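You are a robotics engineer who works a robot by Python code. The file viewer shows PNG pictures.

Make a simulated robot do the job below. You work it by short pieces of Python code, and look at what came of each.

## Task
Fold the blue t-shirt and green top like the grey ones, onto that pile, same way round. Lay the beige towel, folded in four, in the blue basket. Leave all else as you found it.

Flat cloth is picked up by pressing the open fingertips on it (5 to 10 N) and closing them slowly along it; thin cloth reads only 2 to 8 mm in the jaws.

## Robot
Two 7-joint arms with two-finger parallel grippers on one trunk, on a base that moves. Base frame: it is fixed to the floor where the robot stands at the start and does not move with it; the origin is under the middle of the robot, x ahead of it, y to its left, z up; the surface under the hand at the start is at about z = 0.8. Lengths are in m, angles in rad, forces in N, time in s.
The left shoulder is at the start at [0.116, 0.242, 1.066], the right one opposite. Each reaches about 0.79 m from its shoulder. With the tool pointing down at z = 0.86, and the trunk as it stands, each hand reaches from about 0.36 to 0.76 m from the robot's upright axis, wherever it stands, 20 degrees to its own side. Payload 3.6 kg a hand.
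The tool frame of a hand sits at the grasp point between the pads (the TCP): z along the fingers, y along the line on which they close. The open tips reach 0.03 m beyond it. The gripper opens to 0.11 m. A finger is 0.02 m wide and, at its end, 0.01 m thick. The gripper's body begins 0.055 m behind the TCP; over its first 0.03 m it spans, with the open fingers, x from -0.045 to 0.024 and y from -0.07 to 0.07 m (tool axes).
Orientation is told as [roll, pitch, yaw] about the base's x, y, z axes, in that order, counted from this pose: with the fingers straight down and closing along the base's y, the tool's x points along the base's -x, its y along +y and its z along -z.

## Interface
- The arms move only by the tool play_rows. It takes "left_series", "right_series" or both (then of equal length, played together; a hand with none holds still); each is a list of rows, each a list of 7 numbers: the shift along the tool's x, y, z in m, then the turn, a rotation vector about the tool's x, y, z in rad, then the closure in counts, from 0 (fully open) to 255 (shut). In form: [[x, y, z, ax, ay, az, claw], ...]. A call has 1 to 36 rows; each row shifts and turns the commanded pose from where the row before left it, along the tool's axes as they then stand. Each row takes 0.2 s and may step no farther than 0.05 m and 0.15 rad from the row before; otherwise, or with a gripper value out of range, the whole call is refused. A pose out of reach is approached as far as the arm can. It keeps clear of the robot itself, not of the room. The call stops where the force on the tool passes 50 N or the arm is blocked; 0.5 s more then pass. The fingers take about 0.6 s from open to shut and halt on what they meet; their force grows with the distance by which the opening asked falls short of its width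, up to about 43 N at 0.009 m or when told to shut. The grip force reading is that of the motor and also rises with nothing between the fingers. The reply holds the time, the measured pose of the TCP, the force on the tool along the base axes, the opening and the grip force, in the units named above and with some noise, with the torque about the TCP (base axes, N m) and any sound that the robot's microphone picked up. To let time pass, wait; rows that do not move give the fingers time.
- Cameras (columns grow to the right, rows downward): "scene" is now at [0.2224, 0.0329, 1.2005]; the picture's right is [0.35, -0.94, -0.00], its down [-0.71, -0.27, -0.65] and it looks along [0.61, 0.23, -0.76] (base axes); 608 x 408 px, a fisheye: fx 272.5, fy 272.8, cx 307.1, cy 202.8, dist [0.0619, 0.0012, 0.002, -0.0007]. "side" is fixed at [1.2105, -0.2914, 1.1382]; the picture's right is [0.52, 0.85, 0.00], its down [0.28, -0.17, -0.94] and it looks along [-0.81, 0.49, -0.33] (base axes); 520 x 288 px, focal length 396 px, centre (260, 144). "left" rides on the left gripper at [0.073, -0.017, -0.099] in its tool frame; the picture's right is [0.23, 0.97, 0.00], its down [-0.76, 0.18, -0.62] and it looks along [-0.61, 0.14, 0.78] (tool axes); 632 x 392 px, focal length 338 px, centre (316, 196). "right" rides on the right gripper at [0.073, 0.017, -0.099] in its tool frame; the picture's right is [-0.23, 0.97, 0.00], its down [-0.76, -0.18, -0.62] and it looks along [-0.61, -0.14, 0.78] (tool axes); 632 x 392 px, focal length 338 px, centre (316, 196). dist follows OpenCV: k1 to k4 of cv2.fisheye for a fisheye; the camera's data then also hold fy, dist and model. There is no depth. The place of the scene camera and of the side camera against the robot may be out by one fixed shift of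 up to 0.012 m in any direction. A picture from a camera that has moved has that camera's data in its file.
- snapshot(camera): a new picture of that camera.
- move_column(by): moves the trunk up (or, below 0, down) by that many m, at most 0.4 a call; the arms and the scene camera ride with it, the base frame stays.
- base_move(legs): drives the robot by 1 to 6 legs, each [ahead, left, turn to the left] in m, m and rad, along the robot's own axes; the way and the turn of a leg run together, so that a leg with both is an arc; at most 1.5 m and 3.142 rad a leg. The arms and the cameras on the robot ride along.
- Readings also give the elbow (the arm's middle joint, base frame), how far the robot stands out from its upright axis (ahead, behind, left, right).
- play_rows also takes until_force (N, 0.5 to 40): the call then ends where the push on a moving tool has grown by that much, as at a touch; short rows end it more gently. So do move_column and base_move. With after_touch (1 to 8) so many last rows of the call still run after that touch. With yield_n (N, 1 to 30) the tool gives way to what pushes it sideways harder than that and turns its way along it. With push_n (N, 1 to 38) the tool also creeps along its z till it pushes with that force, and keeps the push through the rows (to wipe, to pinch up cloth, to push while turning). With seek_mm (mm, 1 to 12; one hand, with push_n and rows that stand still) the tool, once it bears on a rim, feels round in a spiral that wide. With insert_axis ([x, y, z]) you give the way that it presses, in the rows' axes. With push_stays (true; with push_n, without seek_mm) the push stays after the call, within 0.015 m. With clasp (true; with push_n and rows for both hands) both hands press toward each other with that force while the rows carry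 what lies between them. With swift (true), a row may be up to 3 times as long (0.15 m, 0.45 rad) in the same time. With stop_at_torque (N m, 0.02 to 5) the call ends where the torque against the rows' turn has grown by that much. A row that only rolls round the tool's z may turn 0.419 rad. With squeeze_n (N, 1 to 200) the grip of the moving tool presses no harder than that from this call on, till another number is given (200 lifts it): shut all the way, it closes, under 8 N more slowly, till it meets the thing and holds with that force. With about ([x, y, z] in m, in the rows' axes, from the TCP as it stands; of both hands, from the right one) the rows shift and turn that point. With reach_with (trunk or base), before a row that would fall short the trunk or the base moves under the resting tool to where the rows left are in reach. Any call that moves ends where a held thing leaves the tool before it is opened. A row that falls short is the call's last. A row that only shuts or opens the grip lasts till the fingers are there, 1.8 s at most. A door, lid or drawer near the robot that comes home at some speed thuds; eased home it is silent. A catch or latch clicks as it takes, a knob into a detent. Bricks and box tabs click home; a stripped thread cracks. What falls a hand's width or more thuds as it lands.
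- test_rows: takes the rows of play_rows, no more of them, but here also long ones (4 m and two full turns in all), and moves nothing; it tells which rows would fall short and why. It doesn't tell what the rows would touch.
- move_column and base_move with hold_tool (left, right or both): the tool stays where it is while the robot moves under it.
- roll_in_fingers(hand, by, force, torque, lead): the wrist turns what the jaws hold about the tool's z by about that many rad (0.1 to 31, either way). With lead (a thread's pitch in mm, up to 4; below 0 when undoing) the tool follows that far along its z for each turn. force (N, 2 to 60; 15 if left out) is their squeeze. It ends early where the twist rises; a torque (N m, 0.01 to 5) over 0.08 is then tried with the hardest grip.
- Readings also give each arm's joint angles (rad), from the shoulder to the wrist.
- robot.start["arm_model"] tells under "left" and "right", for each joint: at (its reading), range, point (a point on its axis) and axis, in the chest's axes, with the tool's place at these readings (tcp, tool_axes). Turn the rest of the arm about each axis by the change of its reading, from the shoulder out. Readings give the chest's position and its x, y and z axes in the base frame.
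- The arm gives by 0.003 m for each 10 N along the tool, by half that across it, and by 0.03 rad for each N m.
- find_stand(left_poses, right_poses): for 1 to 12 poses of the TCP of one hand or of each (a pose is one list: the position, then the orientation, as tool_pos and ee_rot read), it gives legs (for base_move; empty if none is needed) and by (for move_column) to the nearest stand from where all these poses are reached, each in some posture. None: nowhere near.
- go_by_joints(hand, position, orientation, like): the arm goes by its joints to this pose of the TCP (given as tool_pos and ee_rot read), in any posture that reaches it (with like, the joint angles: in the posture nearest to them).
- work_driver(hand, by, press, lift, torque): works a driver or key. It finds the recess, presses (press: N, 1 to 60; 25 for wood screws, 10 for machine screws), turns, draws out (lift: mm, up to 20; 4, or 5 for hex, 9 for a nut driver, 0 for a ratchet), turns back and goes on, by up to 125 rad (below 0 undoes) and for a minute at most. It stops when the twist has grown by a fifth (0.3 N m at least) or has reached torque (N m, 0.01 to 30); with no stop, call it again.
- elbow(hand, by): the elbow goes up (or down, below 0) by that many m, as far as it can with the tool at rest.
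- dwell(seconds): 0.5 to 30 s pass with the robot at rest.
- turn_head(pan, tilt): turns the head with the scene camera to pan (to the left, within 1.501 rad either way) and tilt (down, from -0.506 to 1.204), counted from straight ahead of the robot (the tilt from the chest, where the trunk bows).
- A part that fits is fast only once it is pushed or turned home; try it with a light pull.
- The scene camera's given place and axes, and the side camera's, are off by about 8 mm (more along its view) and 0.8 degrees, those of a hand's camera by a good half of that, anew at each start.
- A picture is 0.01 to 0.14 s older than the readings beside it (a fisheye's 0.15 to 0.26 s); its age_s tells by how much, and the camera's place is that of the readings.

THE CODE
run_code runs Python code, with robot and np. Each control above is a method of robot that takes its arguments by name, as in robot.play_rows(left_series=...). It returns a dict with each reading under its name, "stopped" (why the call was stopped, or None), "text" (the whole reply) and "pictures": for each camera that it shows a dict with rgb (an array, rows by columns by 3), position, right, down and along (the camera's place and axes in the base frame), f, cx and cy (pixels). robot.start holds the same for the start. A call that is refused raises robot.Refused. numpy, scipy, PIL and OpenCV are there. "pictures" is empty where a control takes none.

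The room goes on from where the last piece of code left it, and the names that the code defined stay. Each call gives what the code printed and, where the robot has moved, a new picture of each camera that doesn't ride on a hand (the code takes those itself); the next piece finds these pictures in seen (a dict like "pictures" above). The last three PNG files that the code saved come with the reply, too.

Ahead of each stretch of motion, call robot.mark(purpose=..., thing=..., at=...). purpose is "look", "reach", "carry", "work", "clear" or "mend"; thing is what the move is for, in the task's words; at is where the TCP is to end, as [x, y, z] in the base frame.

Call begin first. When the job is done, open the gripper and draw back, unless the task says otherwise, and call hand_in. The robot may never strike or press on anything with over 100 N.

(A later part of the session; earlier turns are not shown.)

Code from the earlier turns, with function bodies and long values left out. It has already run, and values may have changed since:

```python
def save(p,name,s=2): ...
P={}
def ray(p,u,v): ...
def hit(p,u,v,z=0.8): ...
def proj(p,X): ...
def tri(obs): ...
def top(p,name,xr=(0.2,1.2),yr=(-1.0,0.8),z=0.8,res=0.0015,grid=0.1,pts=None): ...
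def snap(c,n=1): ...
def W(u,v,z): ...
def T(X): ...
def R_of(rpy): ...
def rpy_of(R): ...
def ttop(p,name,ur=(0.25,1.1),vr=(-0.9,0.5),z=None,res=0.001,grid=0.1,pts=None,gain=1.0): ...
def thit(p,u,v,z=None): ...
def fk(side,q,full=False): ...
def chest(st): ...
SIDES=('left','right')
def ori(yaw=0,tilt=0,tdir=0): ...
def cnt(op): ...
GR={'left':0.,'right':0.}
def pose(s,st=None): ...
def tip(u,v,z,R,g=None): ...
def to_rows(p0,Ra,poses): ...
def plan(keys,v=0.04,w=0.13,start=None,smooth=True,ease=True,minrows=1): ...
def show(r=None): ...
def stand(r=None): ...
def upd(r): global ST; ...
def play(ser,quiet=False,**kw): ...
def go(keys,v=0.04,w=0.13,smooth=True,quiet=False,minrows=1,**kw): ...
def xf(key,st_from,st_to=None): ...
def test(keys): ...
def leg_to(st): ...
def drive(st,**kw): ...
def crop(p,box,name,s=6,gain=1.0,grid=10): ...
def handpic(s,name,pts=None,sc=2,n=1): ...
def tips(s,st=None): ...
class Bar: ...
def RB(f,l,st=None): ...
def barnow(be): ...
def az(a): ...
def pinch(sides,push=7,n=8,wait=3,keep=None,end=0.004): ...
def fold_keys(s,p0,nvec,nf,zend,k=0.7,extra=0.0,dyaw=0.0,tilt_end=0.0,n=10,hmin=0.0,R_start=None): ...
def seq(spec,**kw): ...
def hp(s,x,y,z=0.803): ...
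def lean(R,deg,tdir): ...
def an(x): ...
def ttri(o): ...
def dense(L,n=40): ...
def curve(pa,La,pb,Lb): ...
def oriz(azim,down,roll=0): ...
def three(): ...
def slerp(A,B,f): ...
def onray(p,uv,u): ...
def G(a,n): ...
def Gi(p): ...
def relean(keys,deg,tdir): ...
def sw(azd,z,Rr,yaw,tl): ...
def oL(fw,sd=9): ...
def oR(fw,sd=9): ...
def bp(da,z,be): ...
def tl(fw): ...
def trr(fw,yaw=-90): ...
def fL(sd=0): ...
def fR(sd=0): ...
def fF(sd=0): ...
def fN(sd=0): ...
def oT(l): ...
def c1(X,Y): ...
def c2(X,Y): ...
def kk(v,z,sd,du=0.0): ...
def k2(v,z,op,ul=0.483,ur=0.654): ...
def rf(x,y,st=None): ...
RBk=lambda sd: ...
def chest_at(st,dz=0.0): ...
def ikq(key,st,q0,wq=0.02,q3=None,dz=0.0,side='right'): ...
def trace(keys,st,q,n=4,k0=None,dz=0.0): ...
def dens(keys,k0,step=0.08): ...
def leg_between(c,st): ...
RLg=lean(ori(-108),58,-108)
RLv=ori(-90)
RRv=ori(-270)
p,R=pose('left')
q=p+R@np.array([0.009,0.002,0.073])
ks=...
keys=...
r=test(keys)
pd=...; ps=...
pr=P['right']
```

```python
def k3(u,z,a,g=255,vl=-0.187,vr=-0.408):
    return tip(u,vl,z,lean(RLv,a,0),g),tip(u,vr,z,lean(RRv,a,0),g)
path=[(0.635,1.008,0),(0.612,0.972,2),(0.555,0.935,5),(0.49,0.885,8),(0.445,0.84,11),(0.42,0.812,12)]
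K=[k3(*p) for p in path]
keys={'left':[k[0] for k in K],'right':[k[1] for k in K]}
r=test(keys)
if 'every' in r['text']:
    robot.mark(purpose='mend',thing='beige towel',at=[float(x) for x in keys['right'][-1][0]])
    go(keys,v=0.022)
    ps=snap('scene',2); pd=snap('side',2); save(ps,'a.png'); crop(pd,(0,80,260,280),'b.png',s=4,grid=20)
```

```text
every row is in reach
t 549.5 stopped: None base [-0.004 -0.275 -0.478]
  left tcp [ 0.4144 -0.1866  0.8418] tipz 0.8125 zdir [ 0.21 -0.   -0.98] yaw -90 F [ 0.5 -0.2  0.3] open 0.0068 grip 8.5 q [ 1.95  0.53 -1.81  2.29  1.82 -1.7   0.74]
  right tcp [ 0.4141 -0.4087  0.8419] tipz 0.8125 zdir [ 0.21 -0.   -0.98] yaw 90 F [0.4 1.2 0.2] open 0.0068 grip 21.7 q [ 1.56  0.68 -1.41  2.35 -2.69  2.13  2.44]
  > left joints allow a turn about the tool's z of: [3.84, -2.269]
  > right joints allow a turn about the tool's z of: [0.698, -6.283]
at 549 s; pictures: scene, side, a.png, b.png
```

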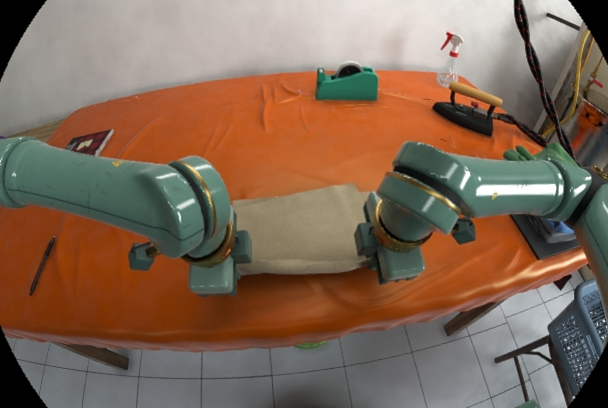

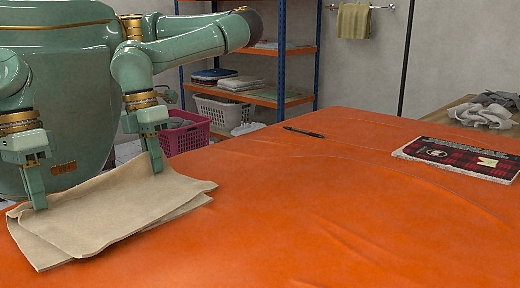

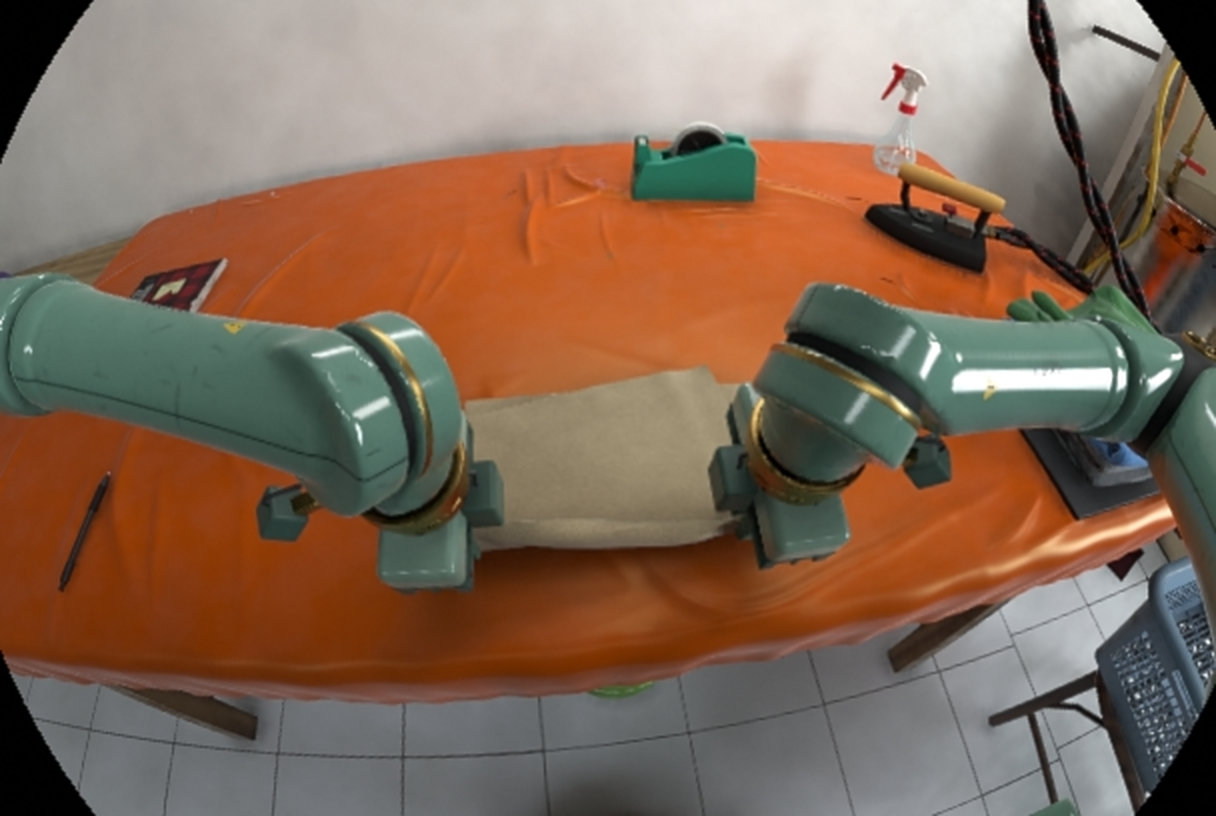

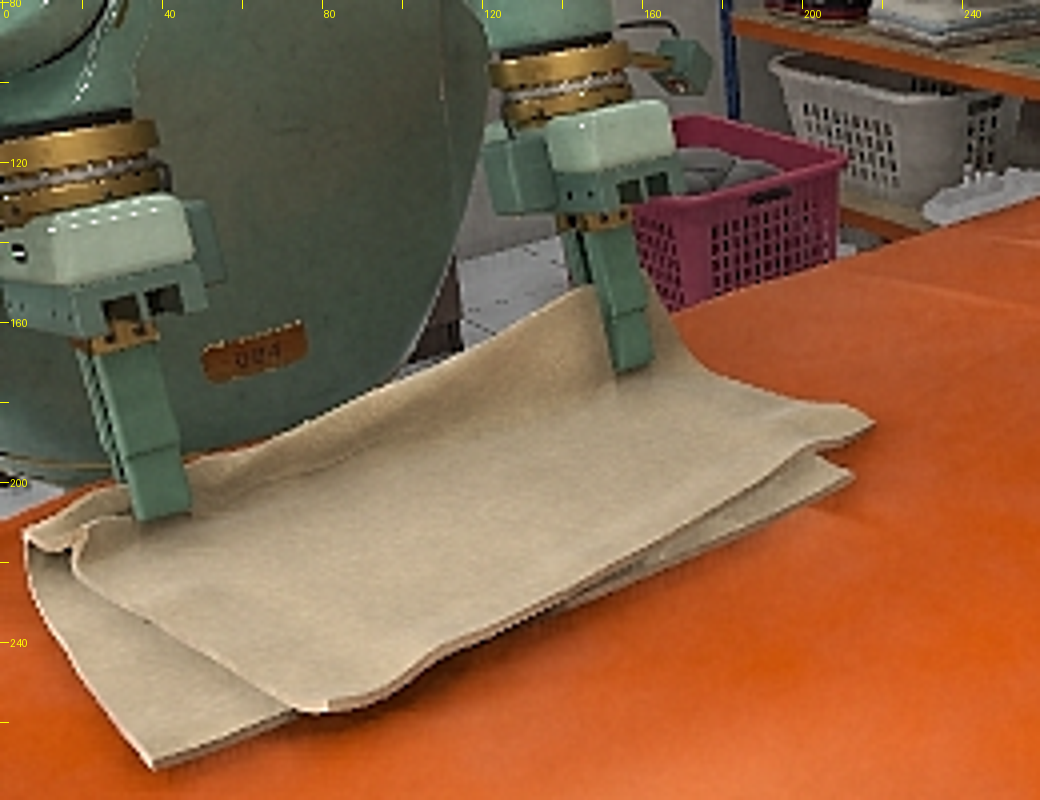

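```python
rel=[k3(0.415,0.813,12,cnt(0.018)),k3(0.408,0.815,12,cnt(0.034)),k3(0.402,0.820,12,cnt(0.046)),k3(0.398,0.835,12,cnt(0.05)),k3(0.400,0.862,10,cnt(0.05))]
Lk=[k[0] for k in rel]; Rk=[k[1] for k in rel]
st0={'left':Lk[-1][:2],'right':Rk[-1][:2]}
g=cnt(0.05)
keys={'left':[tip(0.46,-0.17,0.89,lean(RLv,5,0),g),tip(0.55,-0.15,0.885,RLv,g)],
      'right':[tip(0.48,-0.412,0.89,lean(RRv,5,0),g),tip(0.605,-0.415,0.885,RRv,g)]}
r=test({'left':Lk+keys['left'],'right':Rk+keys['right']})
if 'every' in r['text']:
    g0=dict(GR); GR['left']=GR['right']=g
    ser2,_=plan(keys,0.04,0.14,start=st0); GR.update(g0)
    ser={s+'_series':to_rows(*pose(s),{'left':Lk,'right':Rk}[s])+ser2[s+'_series'] for s in SIDES}
    robot.mark(purpose='mend',thing='beige towel',at=[float(x) for x in keys['right'][-1][0]])
    play(ser)
    ps=snap('scene',3); pd=snap('side',3)
    handpic('left','a.png',n=2); handpic('right','b.png',n=2); ttop(ps,'c.png',ur=(0.3,0.7),vr=(-0.58,-0.04),res=0.0005,z=0.805,grid=0.05)
```

```text
every row is in reach
t 552.4 stopped: None base [-0.004 -0.275 -0.478]
  left tcp [ 0.55   -0.1492  0.9147] tipz 0.8847 zdir [ 0.  0. -1.] yaw -90 F [-0.2 -0.5 -0.1] open 0.0502 grip 0.0 q [ 2.02  0.54 -1.68  1.66  2.31 -1.86  0.14]
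  right tcp [ 0.6046 -0.4143  0.9153] tipz 0.8853 zdir [ 0.  0. -1.] yaw 90 F [-0.4 -0.1  0.3] open 0.0498 grip 0.0 q [ 1.83  0.42 -1.41  1.36 -2.35  2.13  1.75]
  > left joints allow a turn about the tool's z of: [3.665, -3.491]
  > right joints allow a turn about the tool's z of: [1.396, -4.887]
at 552 s; pictures: scene, side, a.png, b.png, c.png
```

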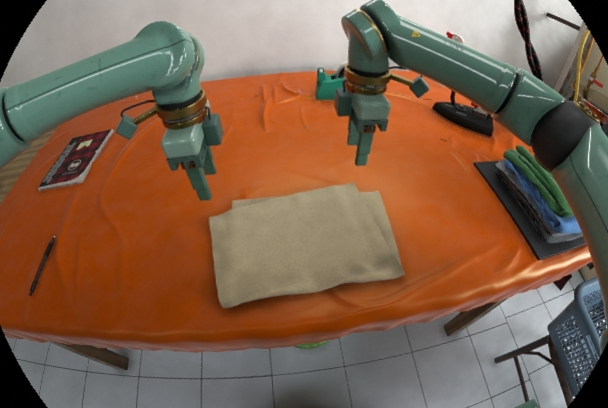

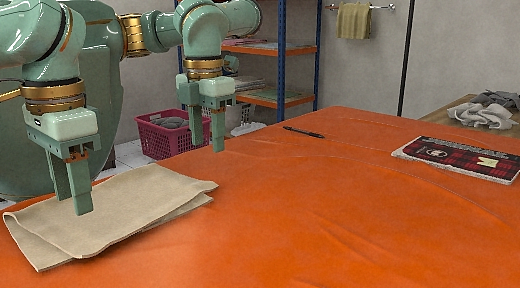

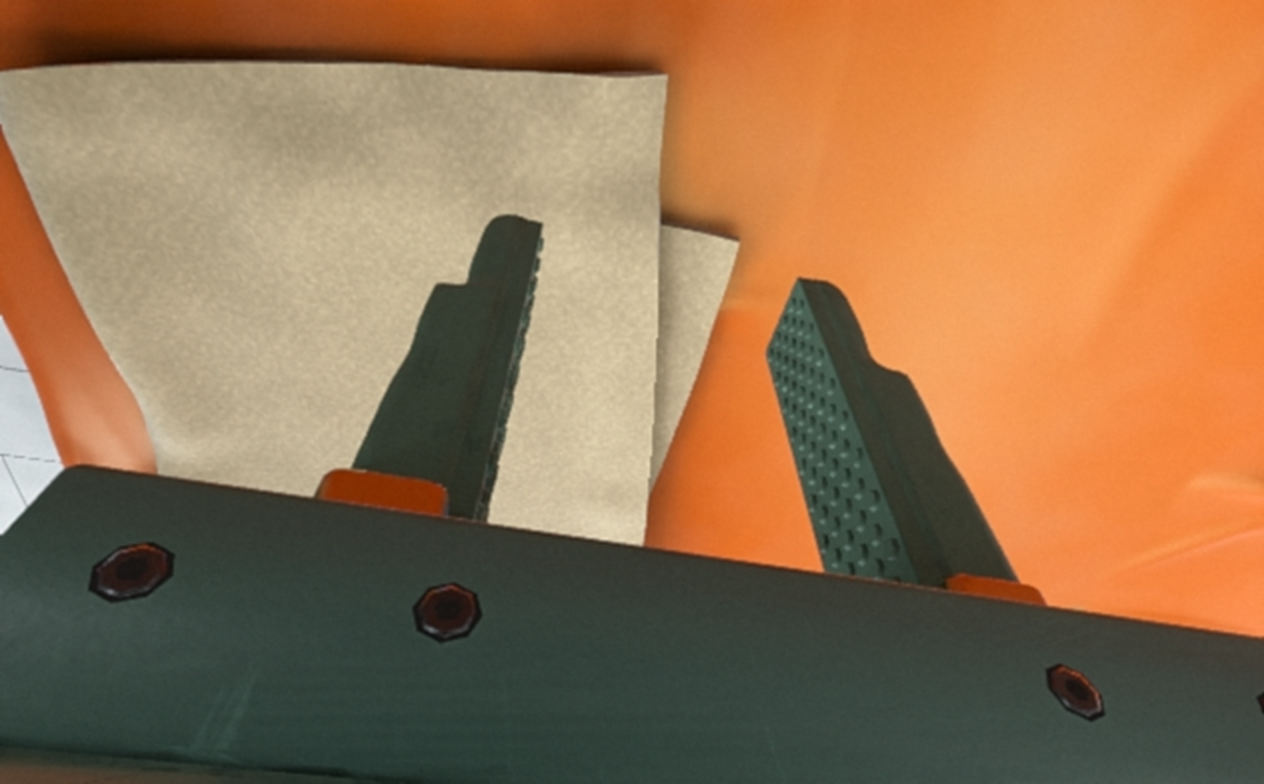

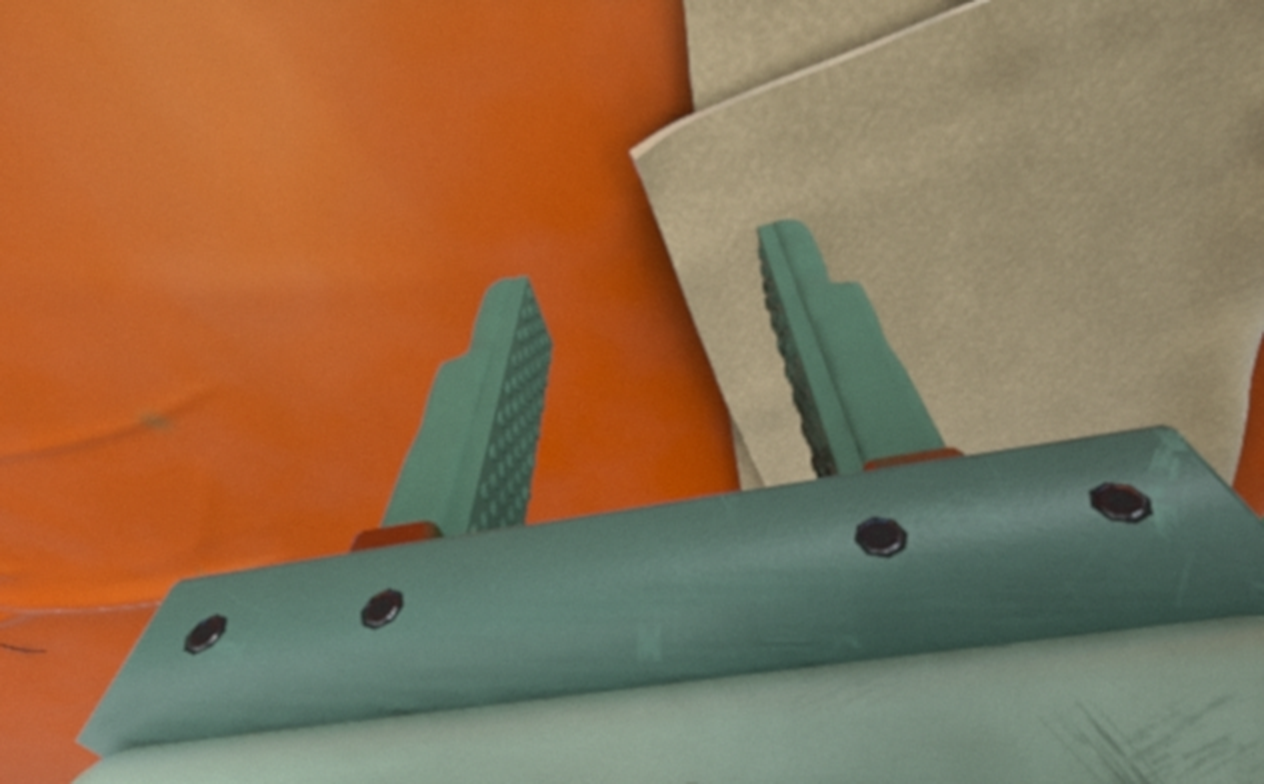

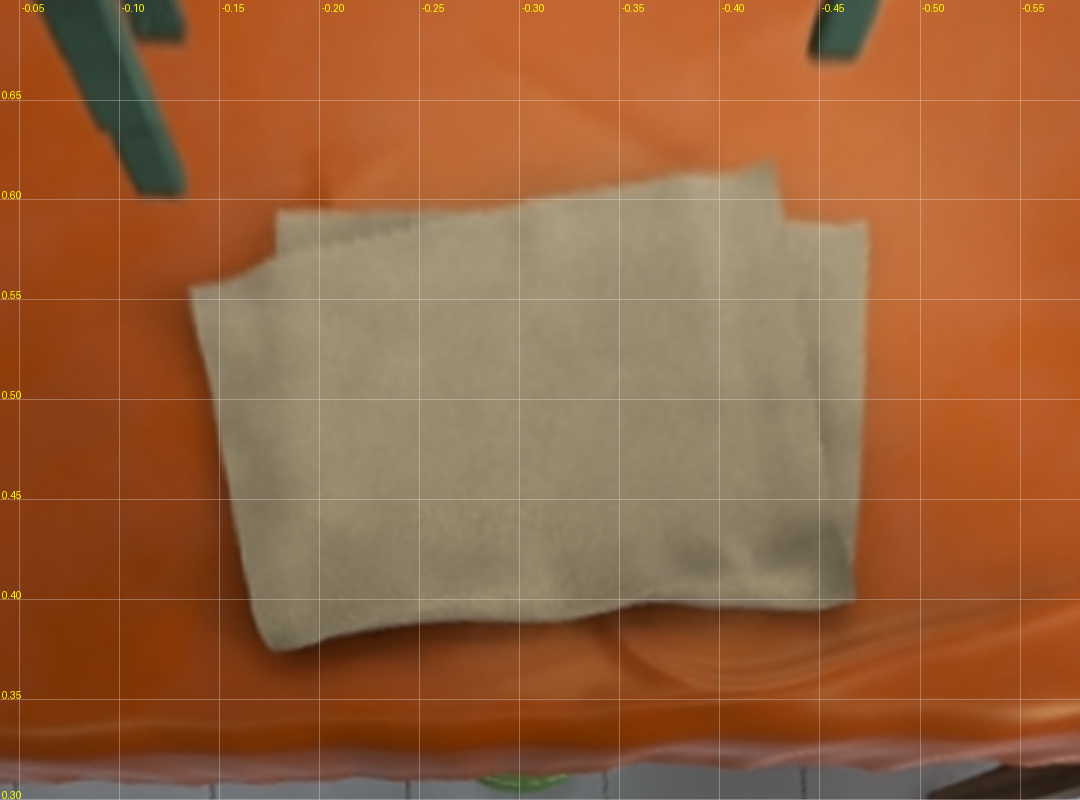

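```python
pl,pr=P['left'],P['right']
print('topL',hp('left',667,74,0.806),ttri([(pl,667/2,74/2),(pd,875/4-.5,80+422/4-.5)]))
print('botL',hp('left',740,240,0.803),ttri([(pl,740/2,240/2),(pd,853/4-.5,80+476/4-.5)]))
print('topL far edge',[hp('left',*a,0.807) for a in [(660,220),(653,400),(645,540)]],'side',[hp('left',*a,0.807) for a in [(500,70),(300,62)]])
print('botL side edge',hp('left',663,224,0.803),'far edge',hp('left',652,490,0.803))
print('topR',hp('right',631,153,0.806),ttri([(pr,631/2,153/2),(pd,318/4-.5,80+708/4-.5)]))
print('topR far edge',[hp('right',*a,0.806) for a in [(680,295),(730,415)]],'side',[hp('right',*a,0.807) for a in [(692,115),(985,2)]])
print('botR far edge',[hp('right',*a,0.803) for a in [(684,2),(693,105),(738,485)]])
print('botR',ttri([(ps,*(proj(ps,W(0.589,-0.474,0.805)))),(pd,153/4-.5,80+765/4-.5)]))
```

```text
topL [ 0.5539 -0.1219  0.806 ] (array([ 0.5515, -0.1249,  0.8063]), array([0.0039, 0.0039]))
botL [ 0.592  -0.1671  0.803 ] (array([ 0.5889, -0.169 ,  0.806 ]), array([0.0039, 0.0039]))
topL far edge [array([ 0.5633, -0.1647,  0.807 ]), array([ 0.58  , -0.2381,  0.807 ]), array([ 0.5978, -0.3213,  0.807 ])] side [array([ 0.5076, -0.1317,  0.807 ]), array([ 0.4527, -0.1428,  0.807 ])]
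botL side edge [ 0.5652 -0.1676  0.803 ] far edge [ 0.5936 -0.2917  0.803 ]
topR [ 0.6047 -0.4172  0.806 ] (array([ 0.6039, -0.4202,  0.8148]), array([0.0001, 0.0001]))
topR far edge [array([ 0.599 , -0.3646,  0.806 ]), array([ 0.5893, -0.3052,  0.806 ])] side [array([ 0.5846, -0.4245,  0.807 ]), array([ 0.503 , -0.4359,  0.807 ])]
botR far edge [array([ 0.5816, -0.4532,  0.803 ]), array([ 0.5837, -0.426 ,  0.803 ]), array([ 0.5913, -0.2607,  0.803 ])]
botR (array([ 0.586 , -0.4703,  0.8085]), array([0.002, 0.002]))
at 552 s; pictures: none, as the robot has not moved
```

```python
RLp=lean(ori(-80),5,190); RRp=lean(ori(-260),8,190)
n_=np.array([0.986,0.169]); op=0.042; g=cnt(op)
cl=np.array([0.534,-0.1476])+n_*(op/2-0.002); cr=np.array([0.583,-0.4015])+n_*(op/2-0.002)
keys={'left':[tip(*cl,0.835,RLp,g),tip(*cl,0.806,RLp,g)],'right':[tip(*cr,0.835,RRp,g),tip(*cr,0.808,RRp,g)]}
r=test(keys)
if 'every' in r['text']:
    robot.mark(purpose='mend',thing='beige towel',at=[float(x) for x in keys['right'][-1][0]])
    go(keys,v=0.02,quiet=True)
    handpic('right','c.png',n=1)
    # inner finger (toward the robot): left yaw -80 -> tool y points away, so inner=-1; right yaw -260 -> tool y points to me, inner=+1
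    print(T(RLp[:,1]),T(RRp[:,1]))
    pinch(['left','right'],push=7,n=7,wait=3,keep={'left':-1,'right':+1})
    print(tips('left'),tips('right'))
    handpic('left','a.png',n=1); handpic('right','b.png',n=1)
```

```text
every row is in reach
[ 0.9811  0.173  -0.0872] [-0.9752 -0.172   0.1392]
t 556.5 stopped: None base [-0.004 -0.275 -0.478]
  left tcp [ 0.5366 -0.1469  0.8277] tipz 0.7978 zdir [-0.08 -0.02 -1.  ] yaw -80 F [ 3.5 -0.8  5.8] open 0.002 grip 42.5 q [ 1.86  0.54 -1.74  1.64  2.18 -1.72  0.23]
  right tcp [ 0.5867 -0.3995  0.8305] tipz 0.8008 zdir [-0.13 -0.02 -0.99] yaw 100 F [2.8 2.9 8.3] open 0.0026 grip 39.0 q [ 1.7   0.36 -1.48  1.28 -2.31  2.05  1.62]
  > left joints allow a turn about the tool's z of: [3.84, -3.316]
  > right joints allow a turn about the tool's z of: [1.571, -4.712]
[ 0.5341 -0.1474  0.7978] [ 0.5828 -0.4001  0.8008]
at 557 s; pictures: scene, side, c.png, a.png, b.png
```

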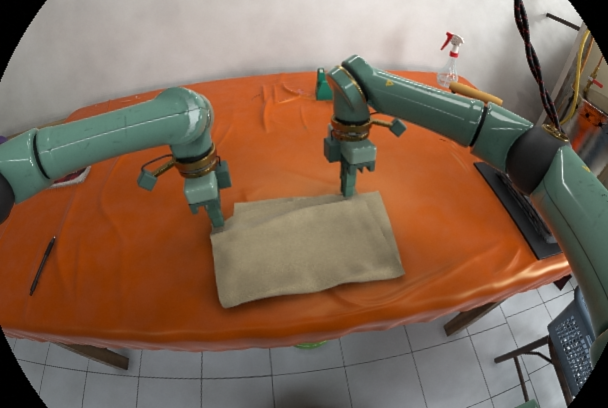

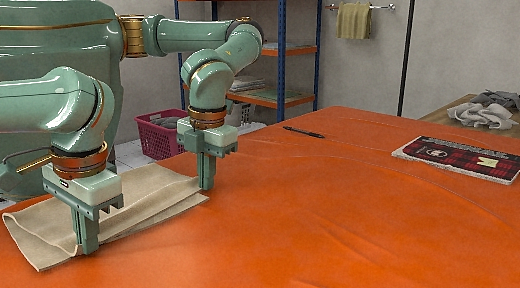

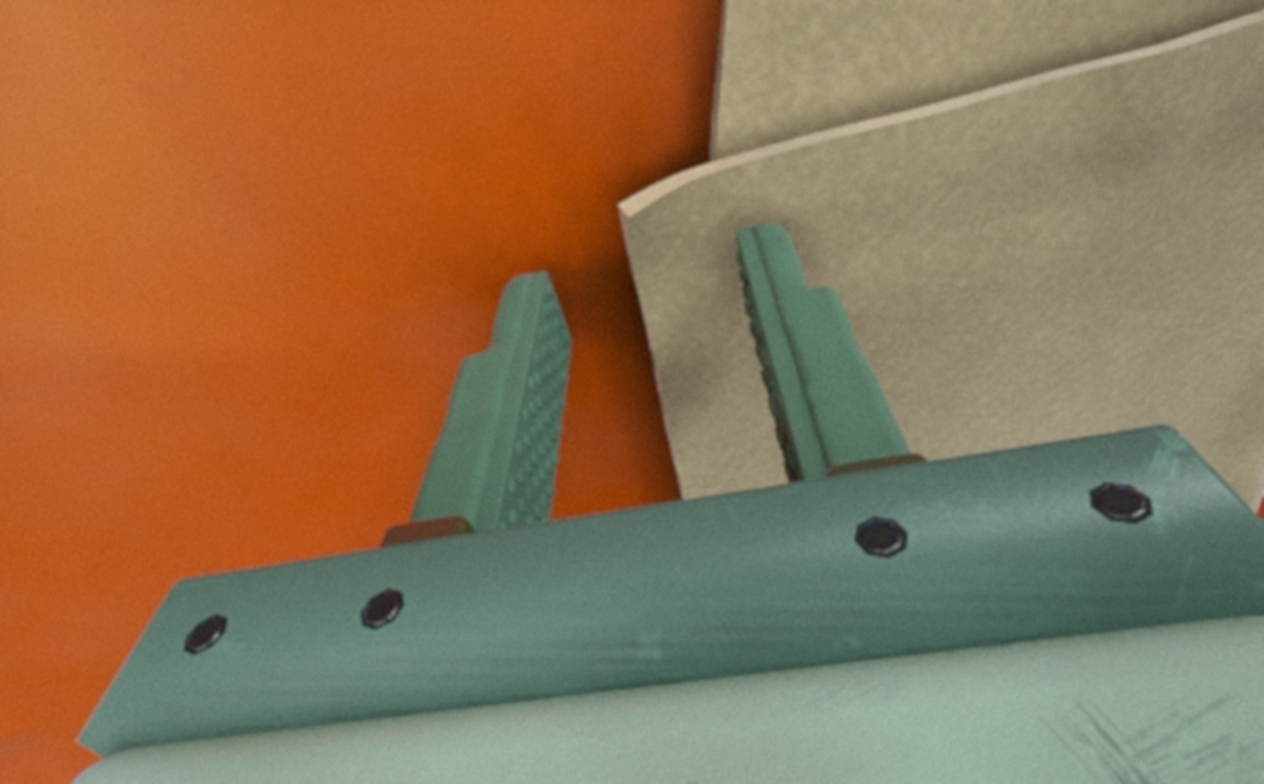

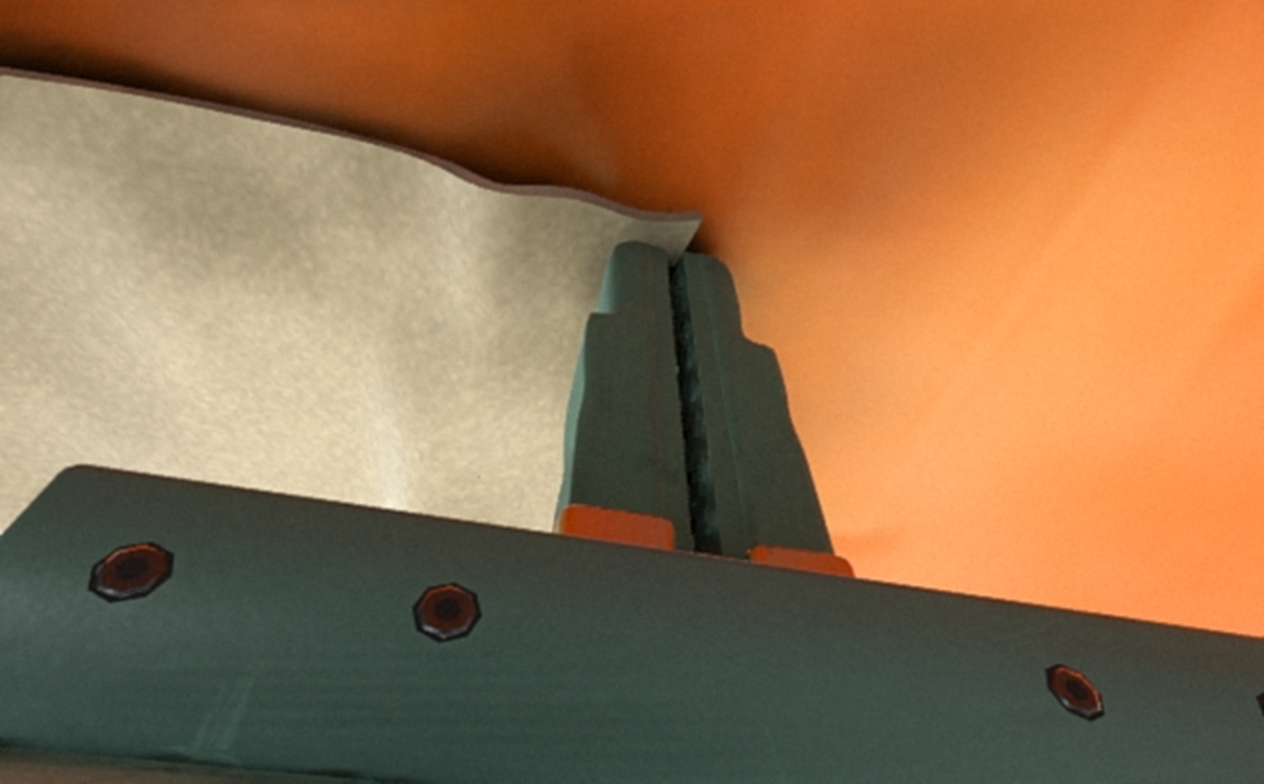

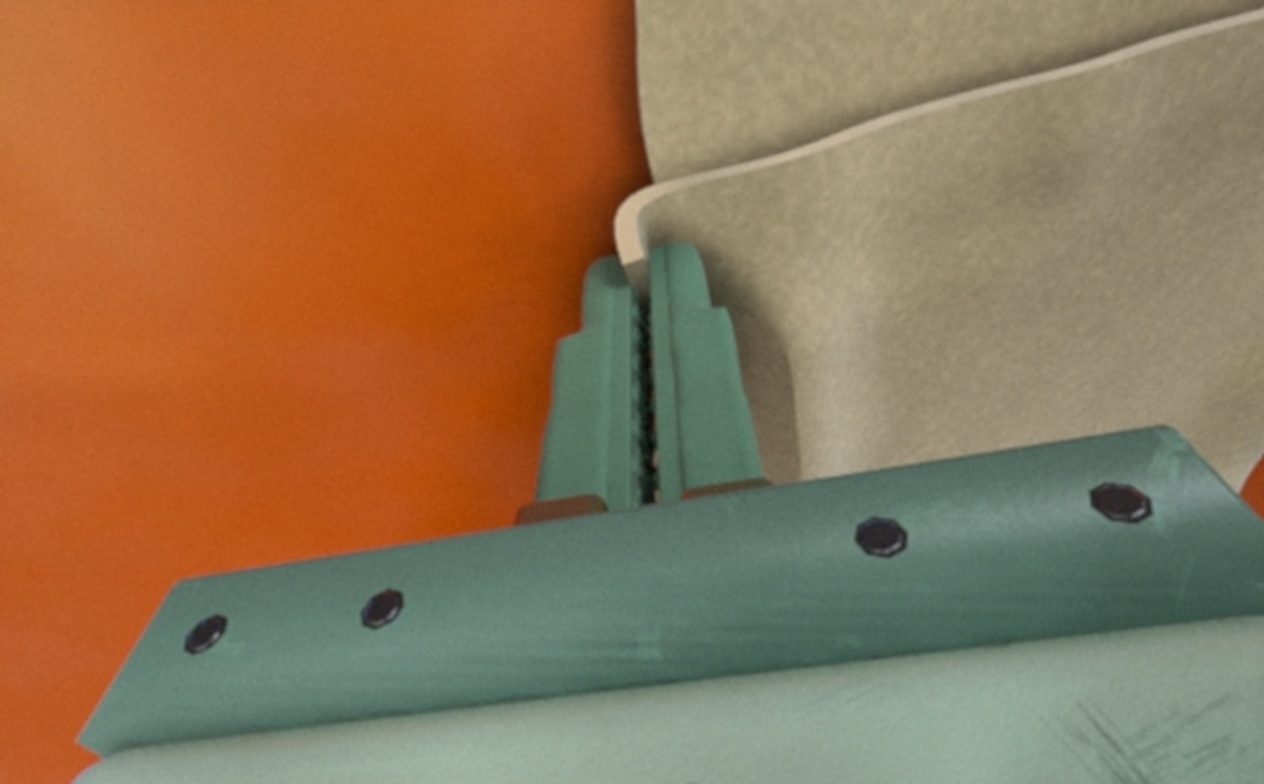

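```python
keys={'left':[tip(0.533,-0.150,0.832,RLp,255)],'right':[tip(0.579,-0.403,0.834,RRp,255)]}
go(keys,v=0.014)
handpic('left','a.png',n=1); handpic('right','b.png',n=1)
pd=snap('side',2); crop(pd,(0,120,260,288),'c.png',s=4,grid=20)
```

```text
t 557.7 stopped: None base [-0.004 -0.275 -0.478]
  left tcp [ 0.5347 -0.15    0.8593] tipz 0.8294 zdir [-0.09 -0.01 -1.  ] yaw -80 F [ 0.  -0.3  0. ] open 0.0017 grip 42.2 q [ 1.93  0.54 -1.73  1.66  2.27 -1.78  0.26]
  right tcp [ 0.5826 -0.4039  0.8607] tipz 0.8310 zdir [-0.14 -0.02 -0.99] yaw 100 F [-0.5 -0.2  0.4] open 0.0025 grip 38.6 q [ 1.76  0.38 -1.48  1.32 -2.29  2.12  1.6 ]
  > left joints allow a turn about the tool's z of: [3.84, -3.316]
  > right joints allow a turn about the tool's z of: [1.571, -4.712]
at 559 s; pictures: scene, side, a.png, b.png, c.png
```

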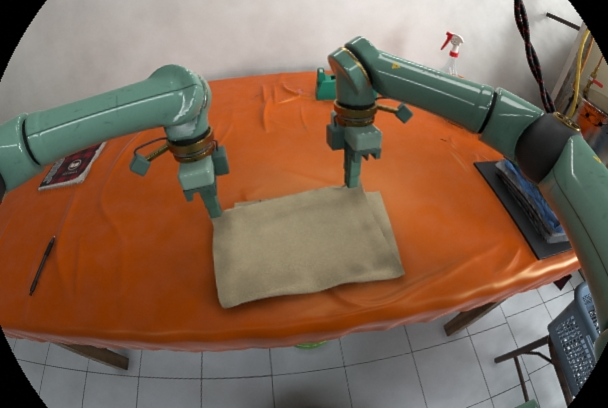

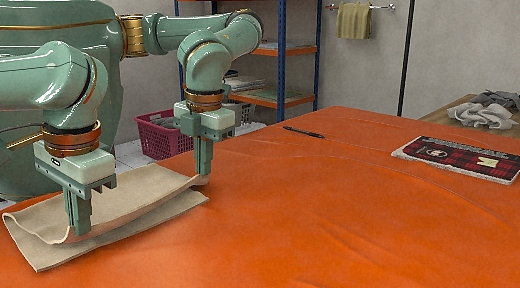

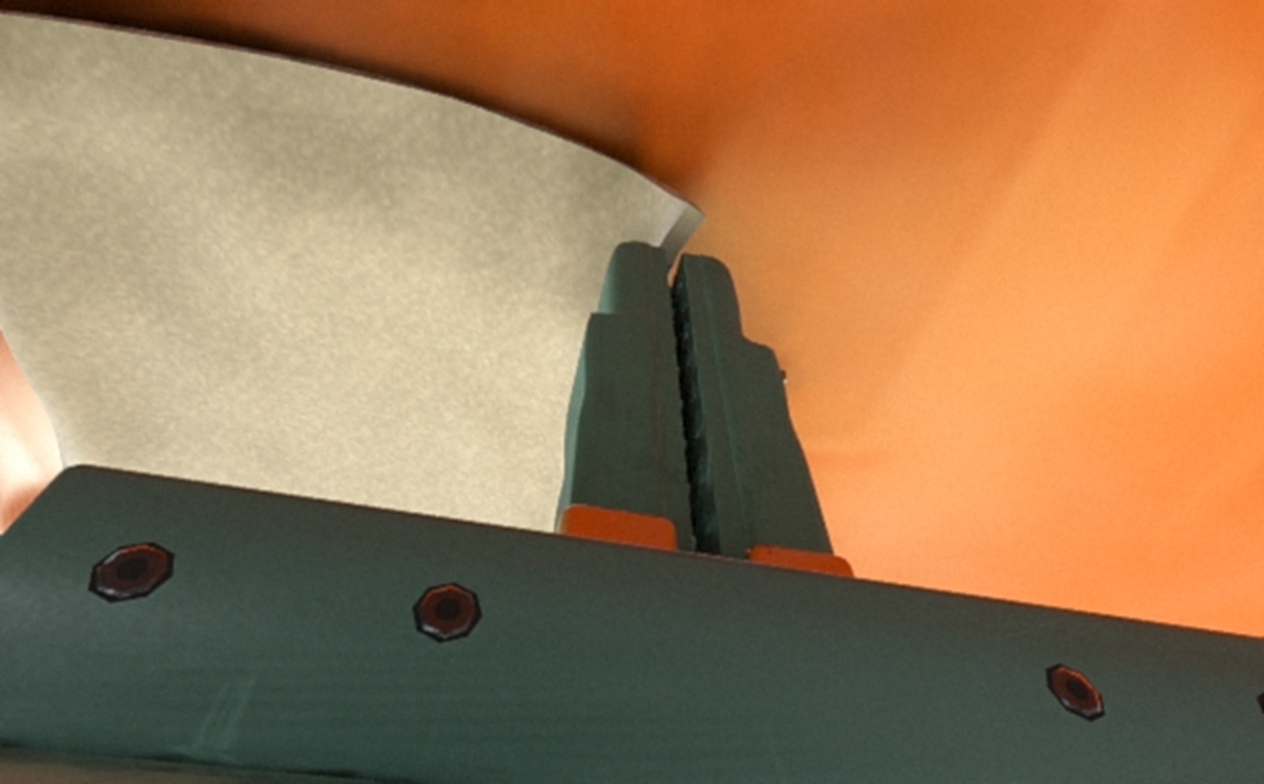

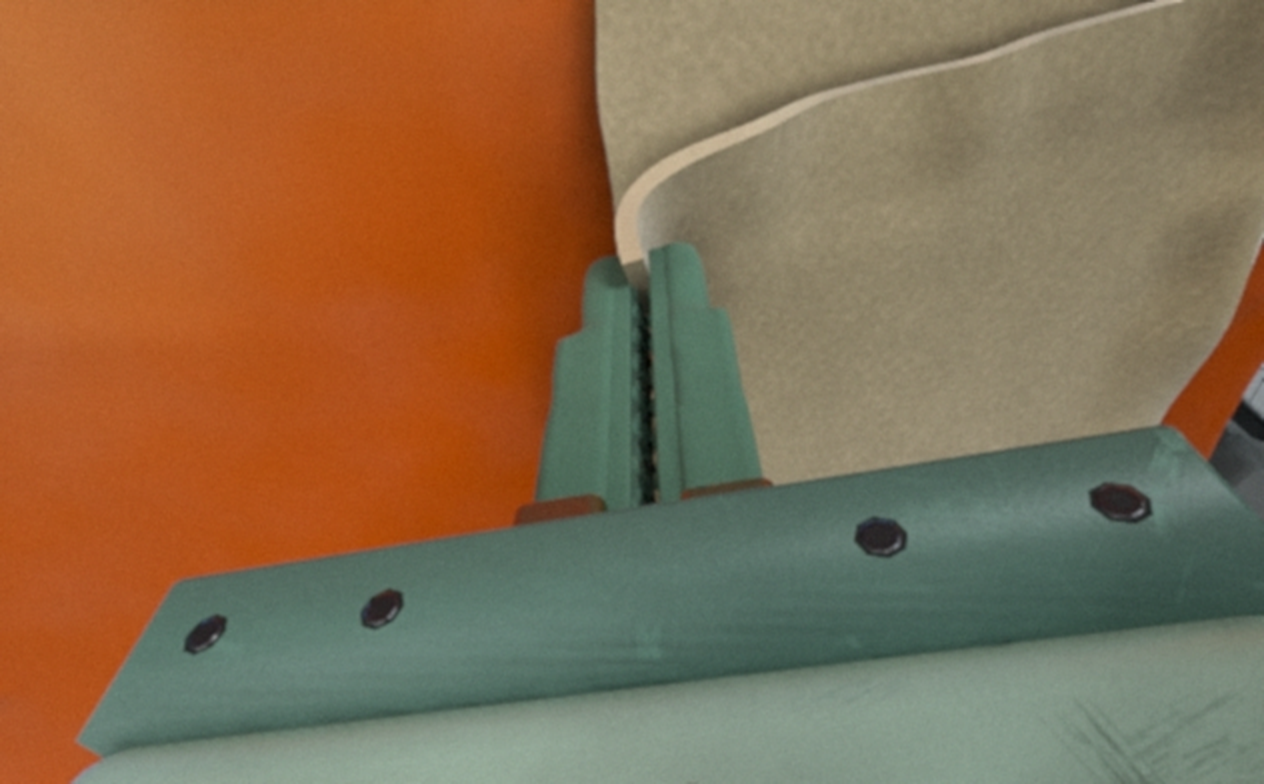

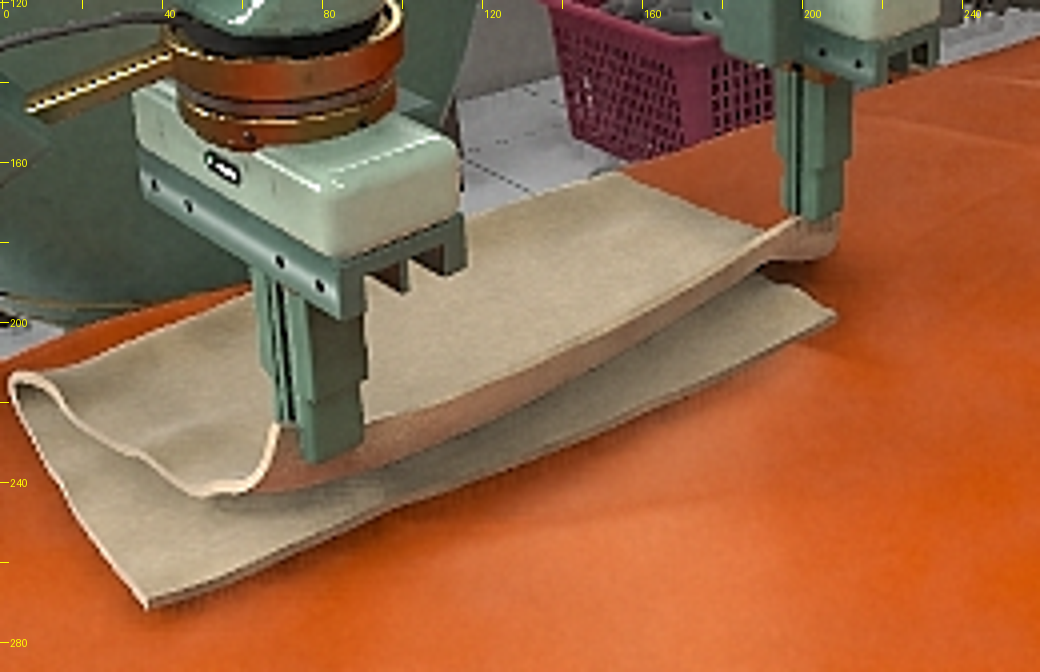

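```python
RLe=lean(ori(-91),12,180); RRe=lean(ori(-271),12,180)
keys={'left':[tip(0.515,-0.165,0.895,lean(ori(-85),8,185),255),tip(0.493,-0.186,0.955,RLe,255),tip(0.542,-0.189,0.913,RLe,255),tip(0.574,-0.189,0.858,RLe,255),tip(0.583,-0.189,0.825,RLe,255)],
      'right':[tip(0.540,-0.419,0.895,lean(ori(-265),10,185),255),tip(0.489,-0.442,0.950,RRe,255),tip(0.535,-0.445,0.909,RRe,255),tip(0.564,-0.445,0.856,RRe,255),tip(0.572,-0.445,0.825,RRe,255)]}
r=test(keys)
if 'every' in r['text']:
    robot.mark(purpose='mend',thing='beige towel',at=[float(x) for x in keys['right'][-1][0]])
    go(keys,v=0.02)
    handpic('left','a.png',n=1); handpic('right','b.png',n=1)
    ps=snap('scene',2); ttop(ps,'c.png',ur=(0.3,0.7),vr=(-0.58,-0.04),res=0.0005,z=0.805,grid=0.05)
```

```text
every row is in reach
t 563.0 stopped: None base [-0.004 -0.275 -0.478]
  left tcp [ 0.5891 -0.1894  0.854 ] tipz 0.8246 zdir [-0.21  0.   -0.98] yaw -91 F [ 0.2 -0.6  0. ] open 0.0016 grip 41.3 q [ 1.86  0.26 -1.68  1.16  2.43 -1.97 -0.05]
  right tcp [ 0.5793 -0.4453  0.8544] tipz 0.8250 zdir [-0.21 -0.01 -0.98] yaw 89 F [-0.6 -0.5  0.7] open 0.0025 grip 38.6 q [ 1.76  0.47 -1.49  1.31 -2.26  2.15  1.68]
  > left joints allow a turn about the tool's z of: [3.491, -3.491]
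  > right joints allow a turn about the tool's z of: [1.571, -4.712]
at 564 s; pictures: scene, side, a.png, b.png, c.png
```

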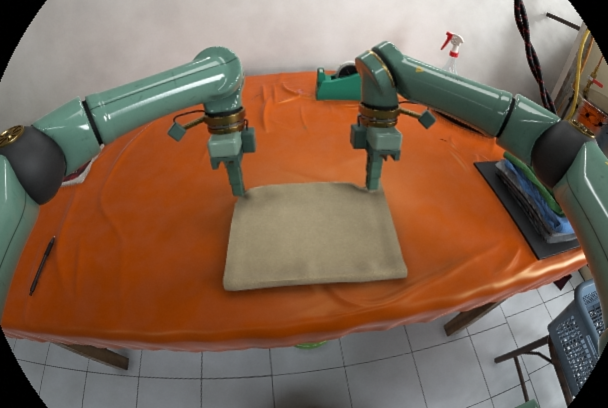

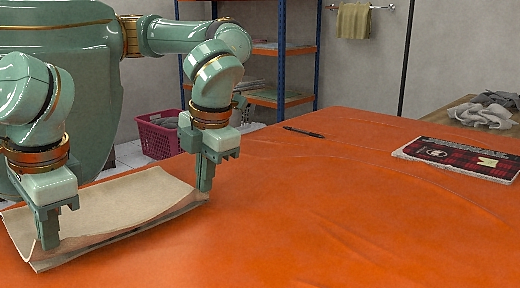

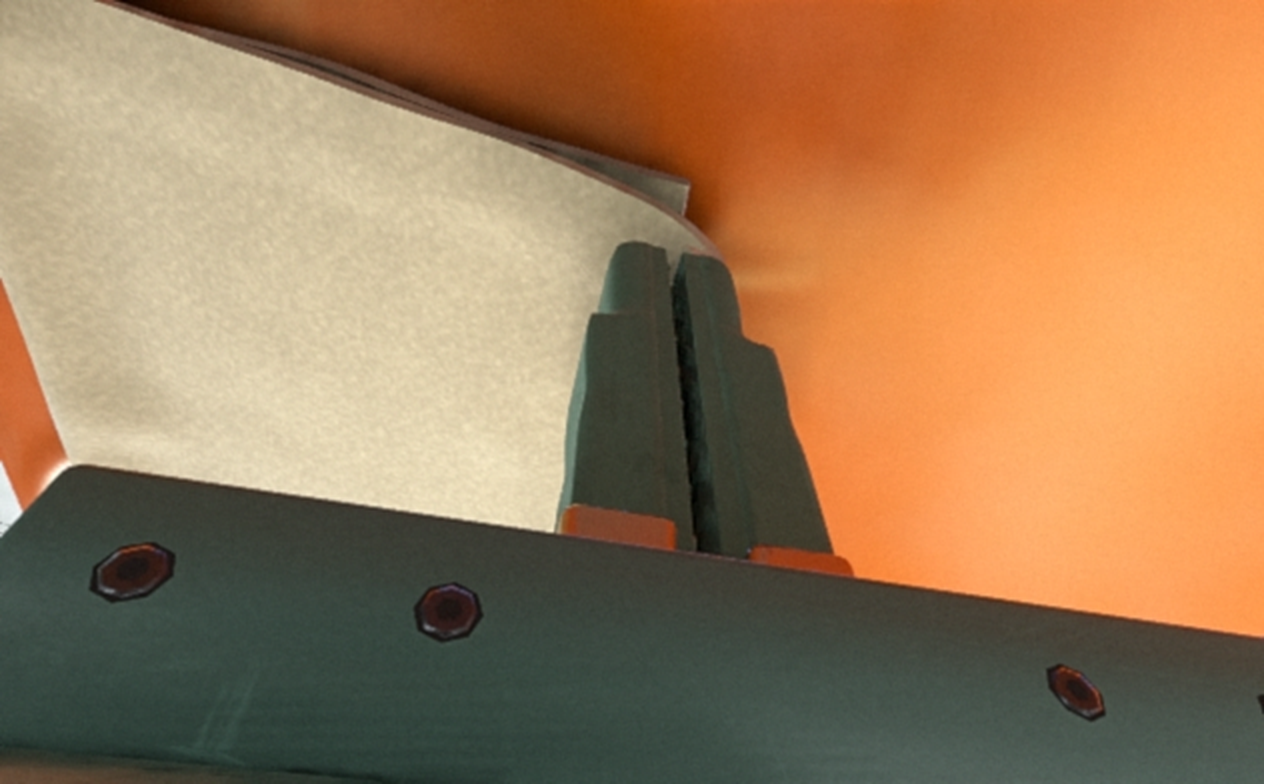

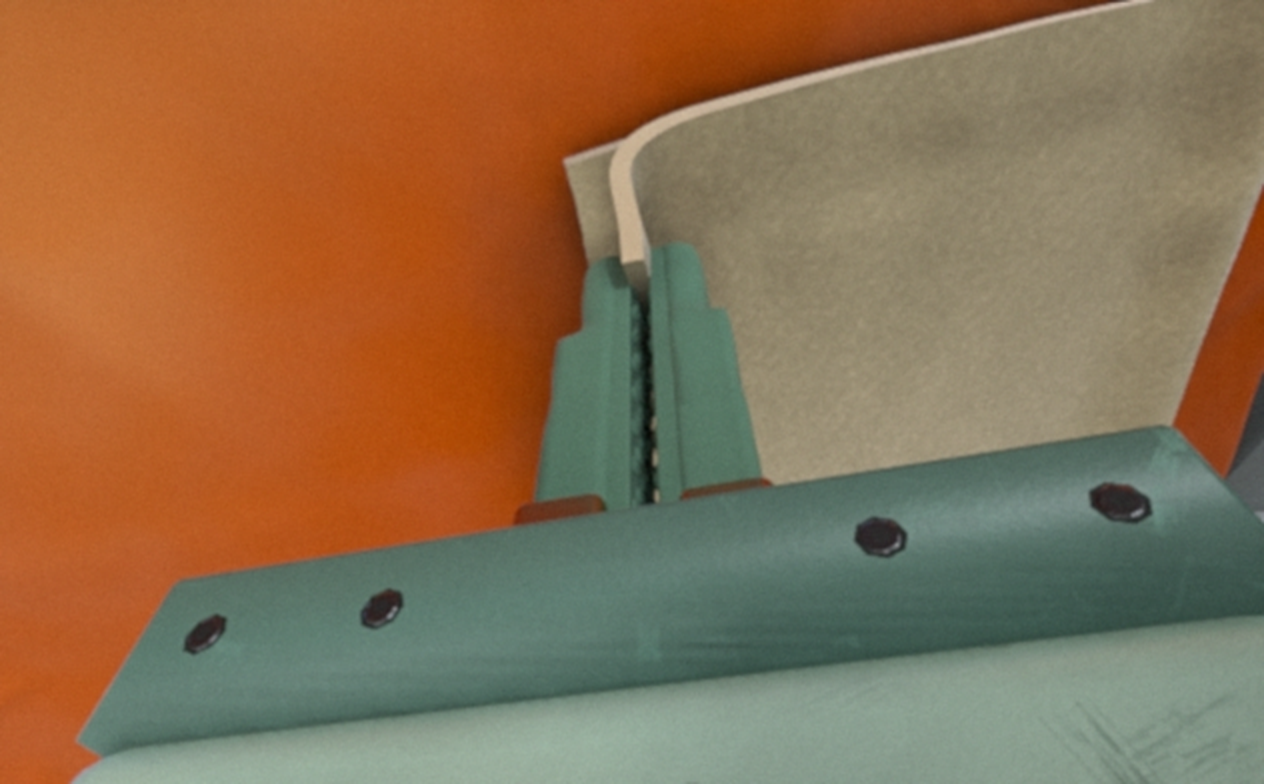

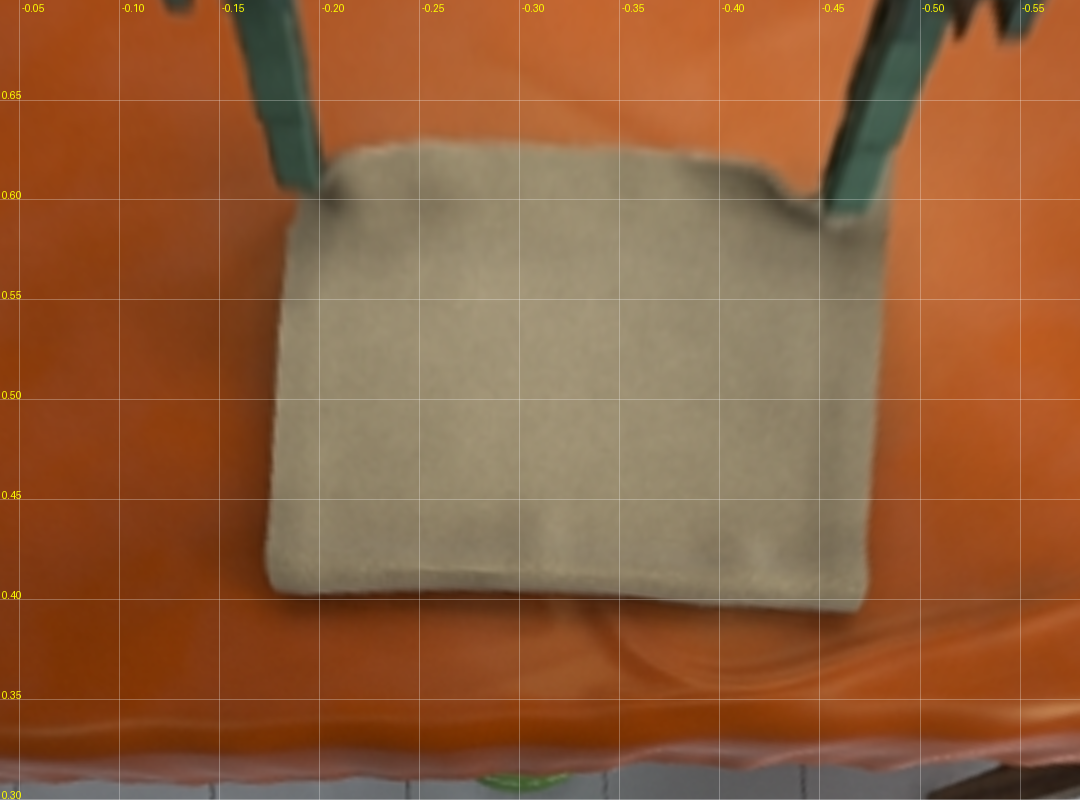

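```python
def gN(sd=0): return lean(ori(0,7,0),sd,-90)
def gF(sd=0): return lean(ori(-180,6,180),sd,-90)
Lk=[tip(0.581,-0.189,0.817,RLe,255),tip(0.582,-0.189,0.816,RLe,cnt(0.016)),tip(0.588,-0.189,0.820,RLe,cnt(0.034)),tip(0.592,-0.189,0.832,RLe,cnt(0.046)),tip(0.592,-0.188,0.858,RLe,cnt(0.048))]
Rk=[tip(0.570,-0.445,0.817,RRe,255),tip(0.571,-0.445,0.816,RRe,cnt(0.016)),tip(0.577,-0.445,0.820,RRe,cnt(0.034)),tip(0.581,-0.445,0.832,RRe,cnt(0.046)),tip(0.582,-0.444,0.858,RRe,cnt(0.048))]
st0={'left':Lk[-1][:2],'right':Rk[-1][:2]}; g=cnt(0.048)
keys={'left':[tip(0.47,-0.165,0.885,ori(-40,2,0),g),tip(0.42,-0.172,0.865,gN(5),g)],
      'right':[tip(0.58,-0.35,0.885,ori(-225,6,180),g),tip(0.575,-0.18,0.865,gF(6),g)]}
r=test({'left':Lk+keys['left']+[tip(0.42,-0.172,0.80,gN(5),g),tip(0.42,-0.32,0.93,gN(0),g),tip(0.418,-0.45,0.815,gN(-10),g)],
        'right':Rk+keys['right']+[tip(0.575,-0.18,0.80,gF(6),g),tip(0.575,-0.32,0.93,gF(0),g),tip(0.572,-0.455,0.815,gF(-10),g)]})
if 'every' in r['text']:
    g0=dict(GR); GR['left']=GR['right']=g
    ser2,_=plan(keys,0.04,0.14,start=st0); GR.update(g0)
    ser={s+'_series':to_rows(*pose(s),{'left':Lk,'right':Rk}[s])+ser2[s+'_series'] for s in SIDES}
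    robot.mark(purpose='mend',thing='beige towel',at=[float(x) for x in keys['right'][-1][0]])
    play(ser)
    ps=snap('scene',3); pd=snap('side',3)
    handpic('left','a.png',n=2); handpic('right','b.png',n=2); crop(pd,(0,120,260,288),'c.png',s=4,grid=20)
```

```text
left hand would fall short: row 10 (row 10: joint 2 at its end (1 is at the shoulder); short by 0.01 m and 0.017 rad; no clear posture reaches the last pose from here; it does with the base -0.071 m ahead and -0.071 to the left; it does with the tool turned by [-0.262, -0.052, -0.035] rad about the base axes; with reach_with the robot looks for a place from which the rows are in reach)
right hand would fall short: row 7, 8 (row 7: joint 2 at its end (1 is at the shoulder); short by 0.011 m and 0.035 rad; another posture of the arm reaches the last pose; with reach_with the robot looks for a place from which the rows are in reach)
at 566 s; pictures: scene, side
```

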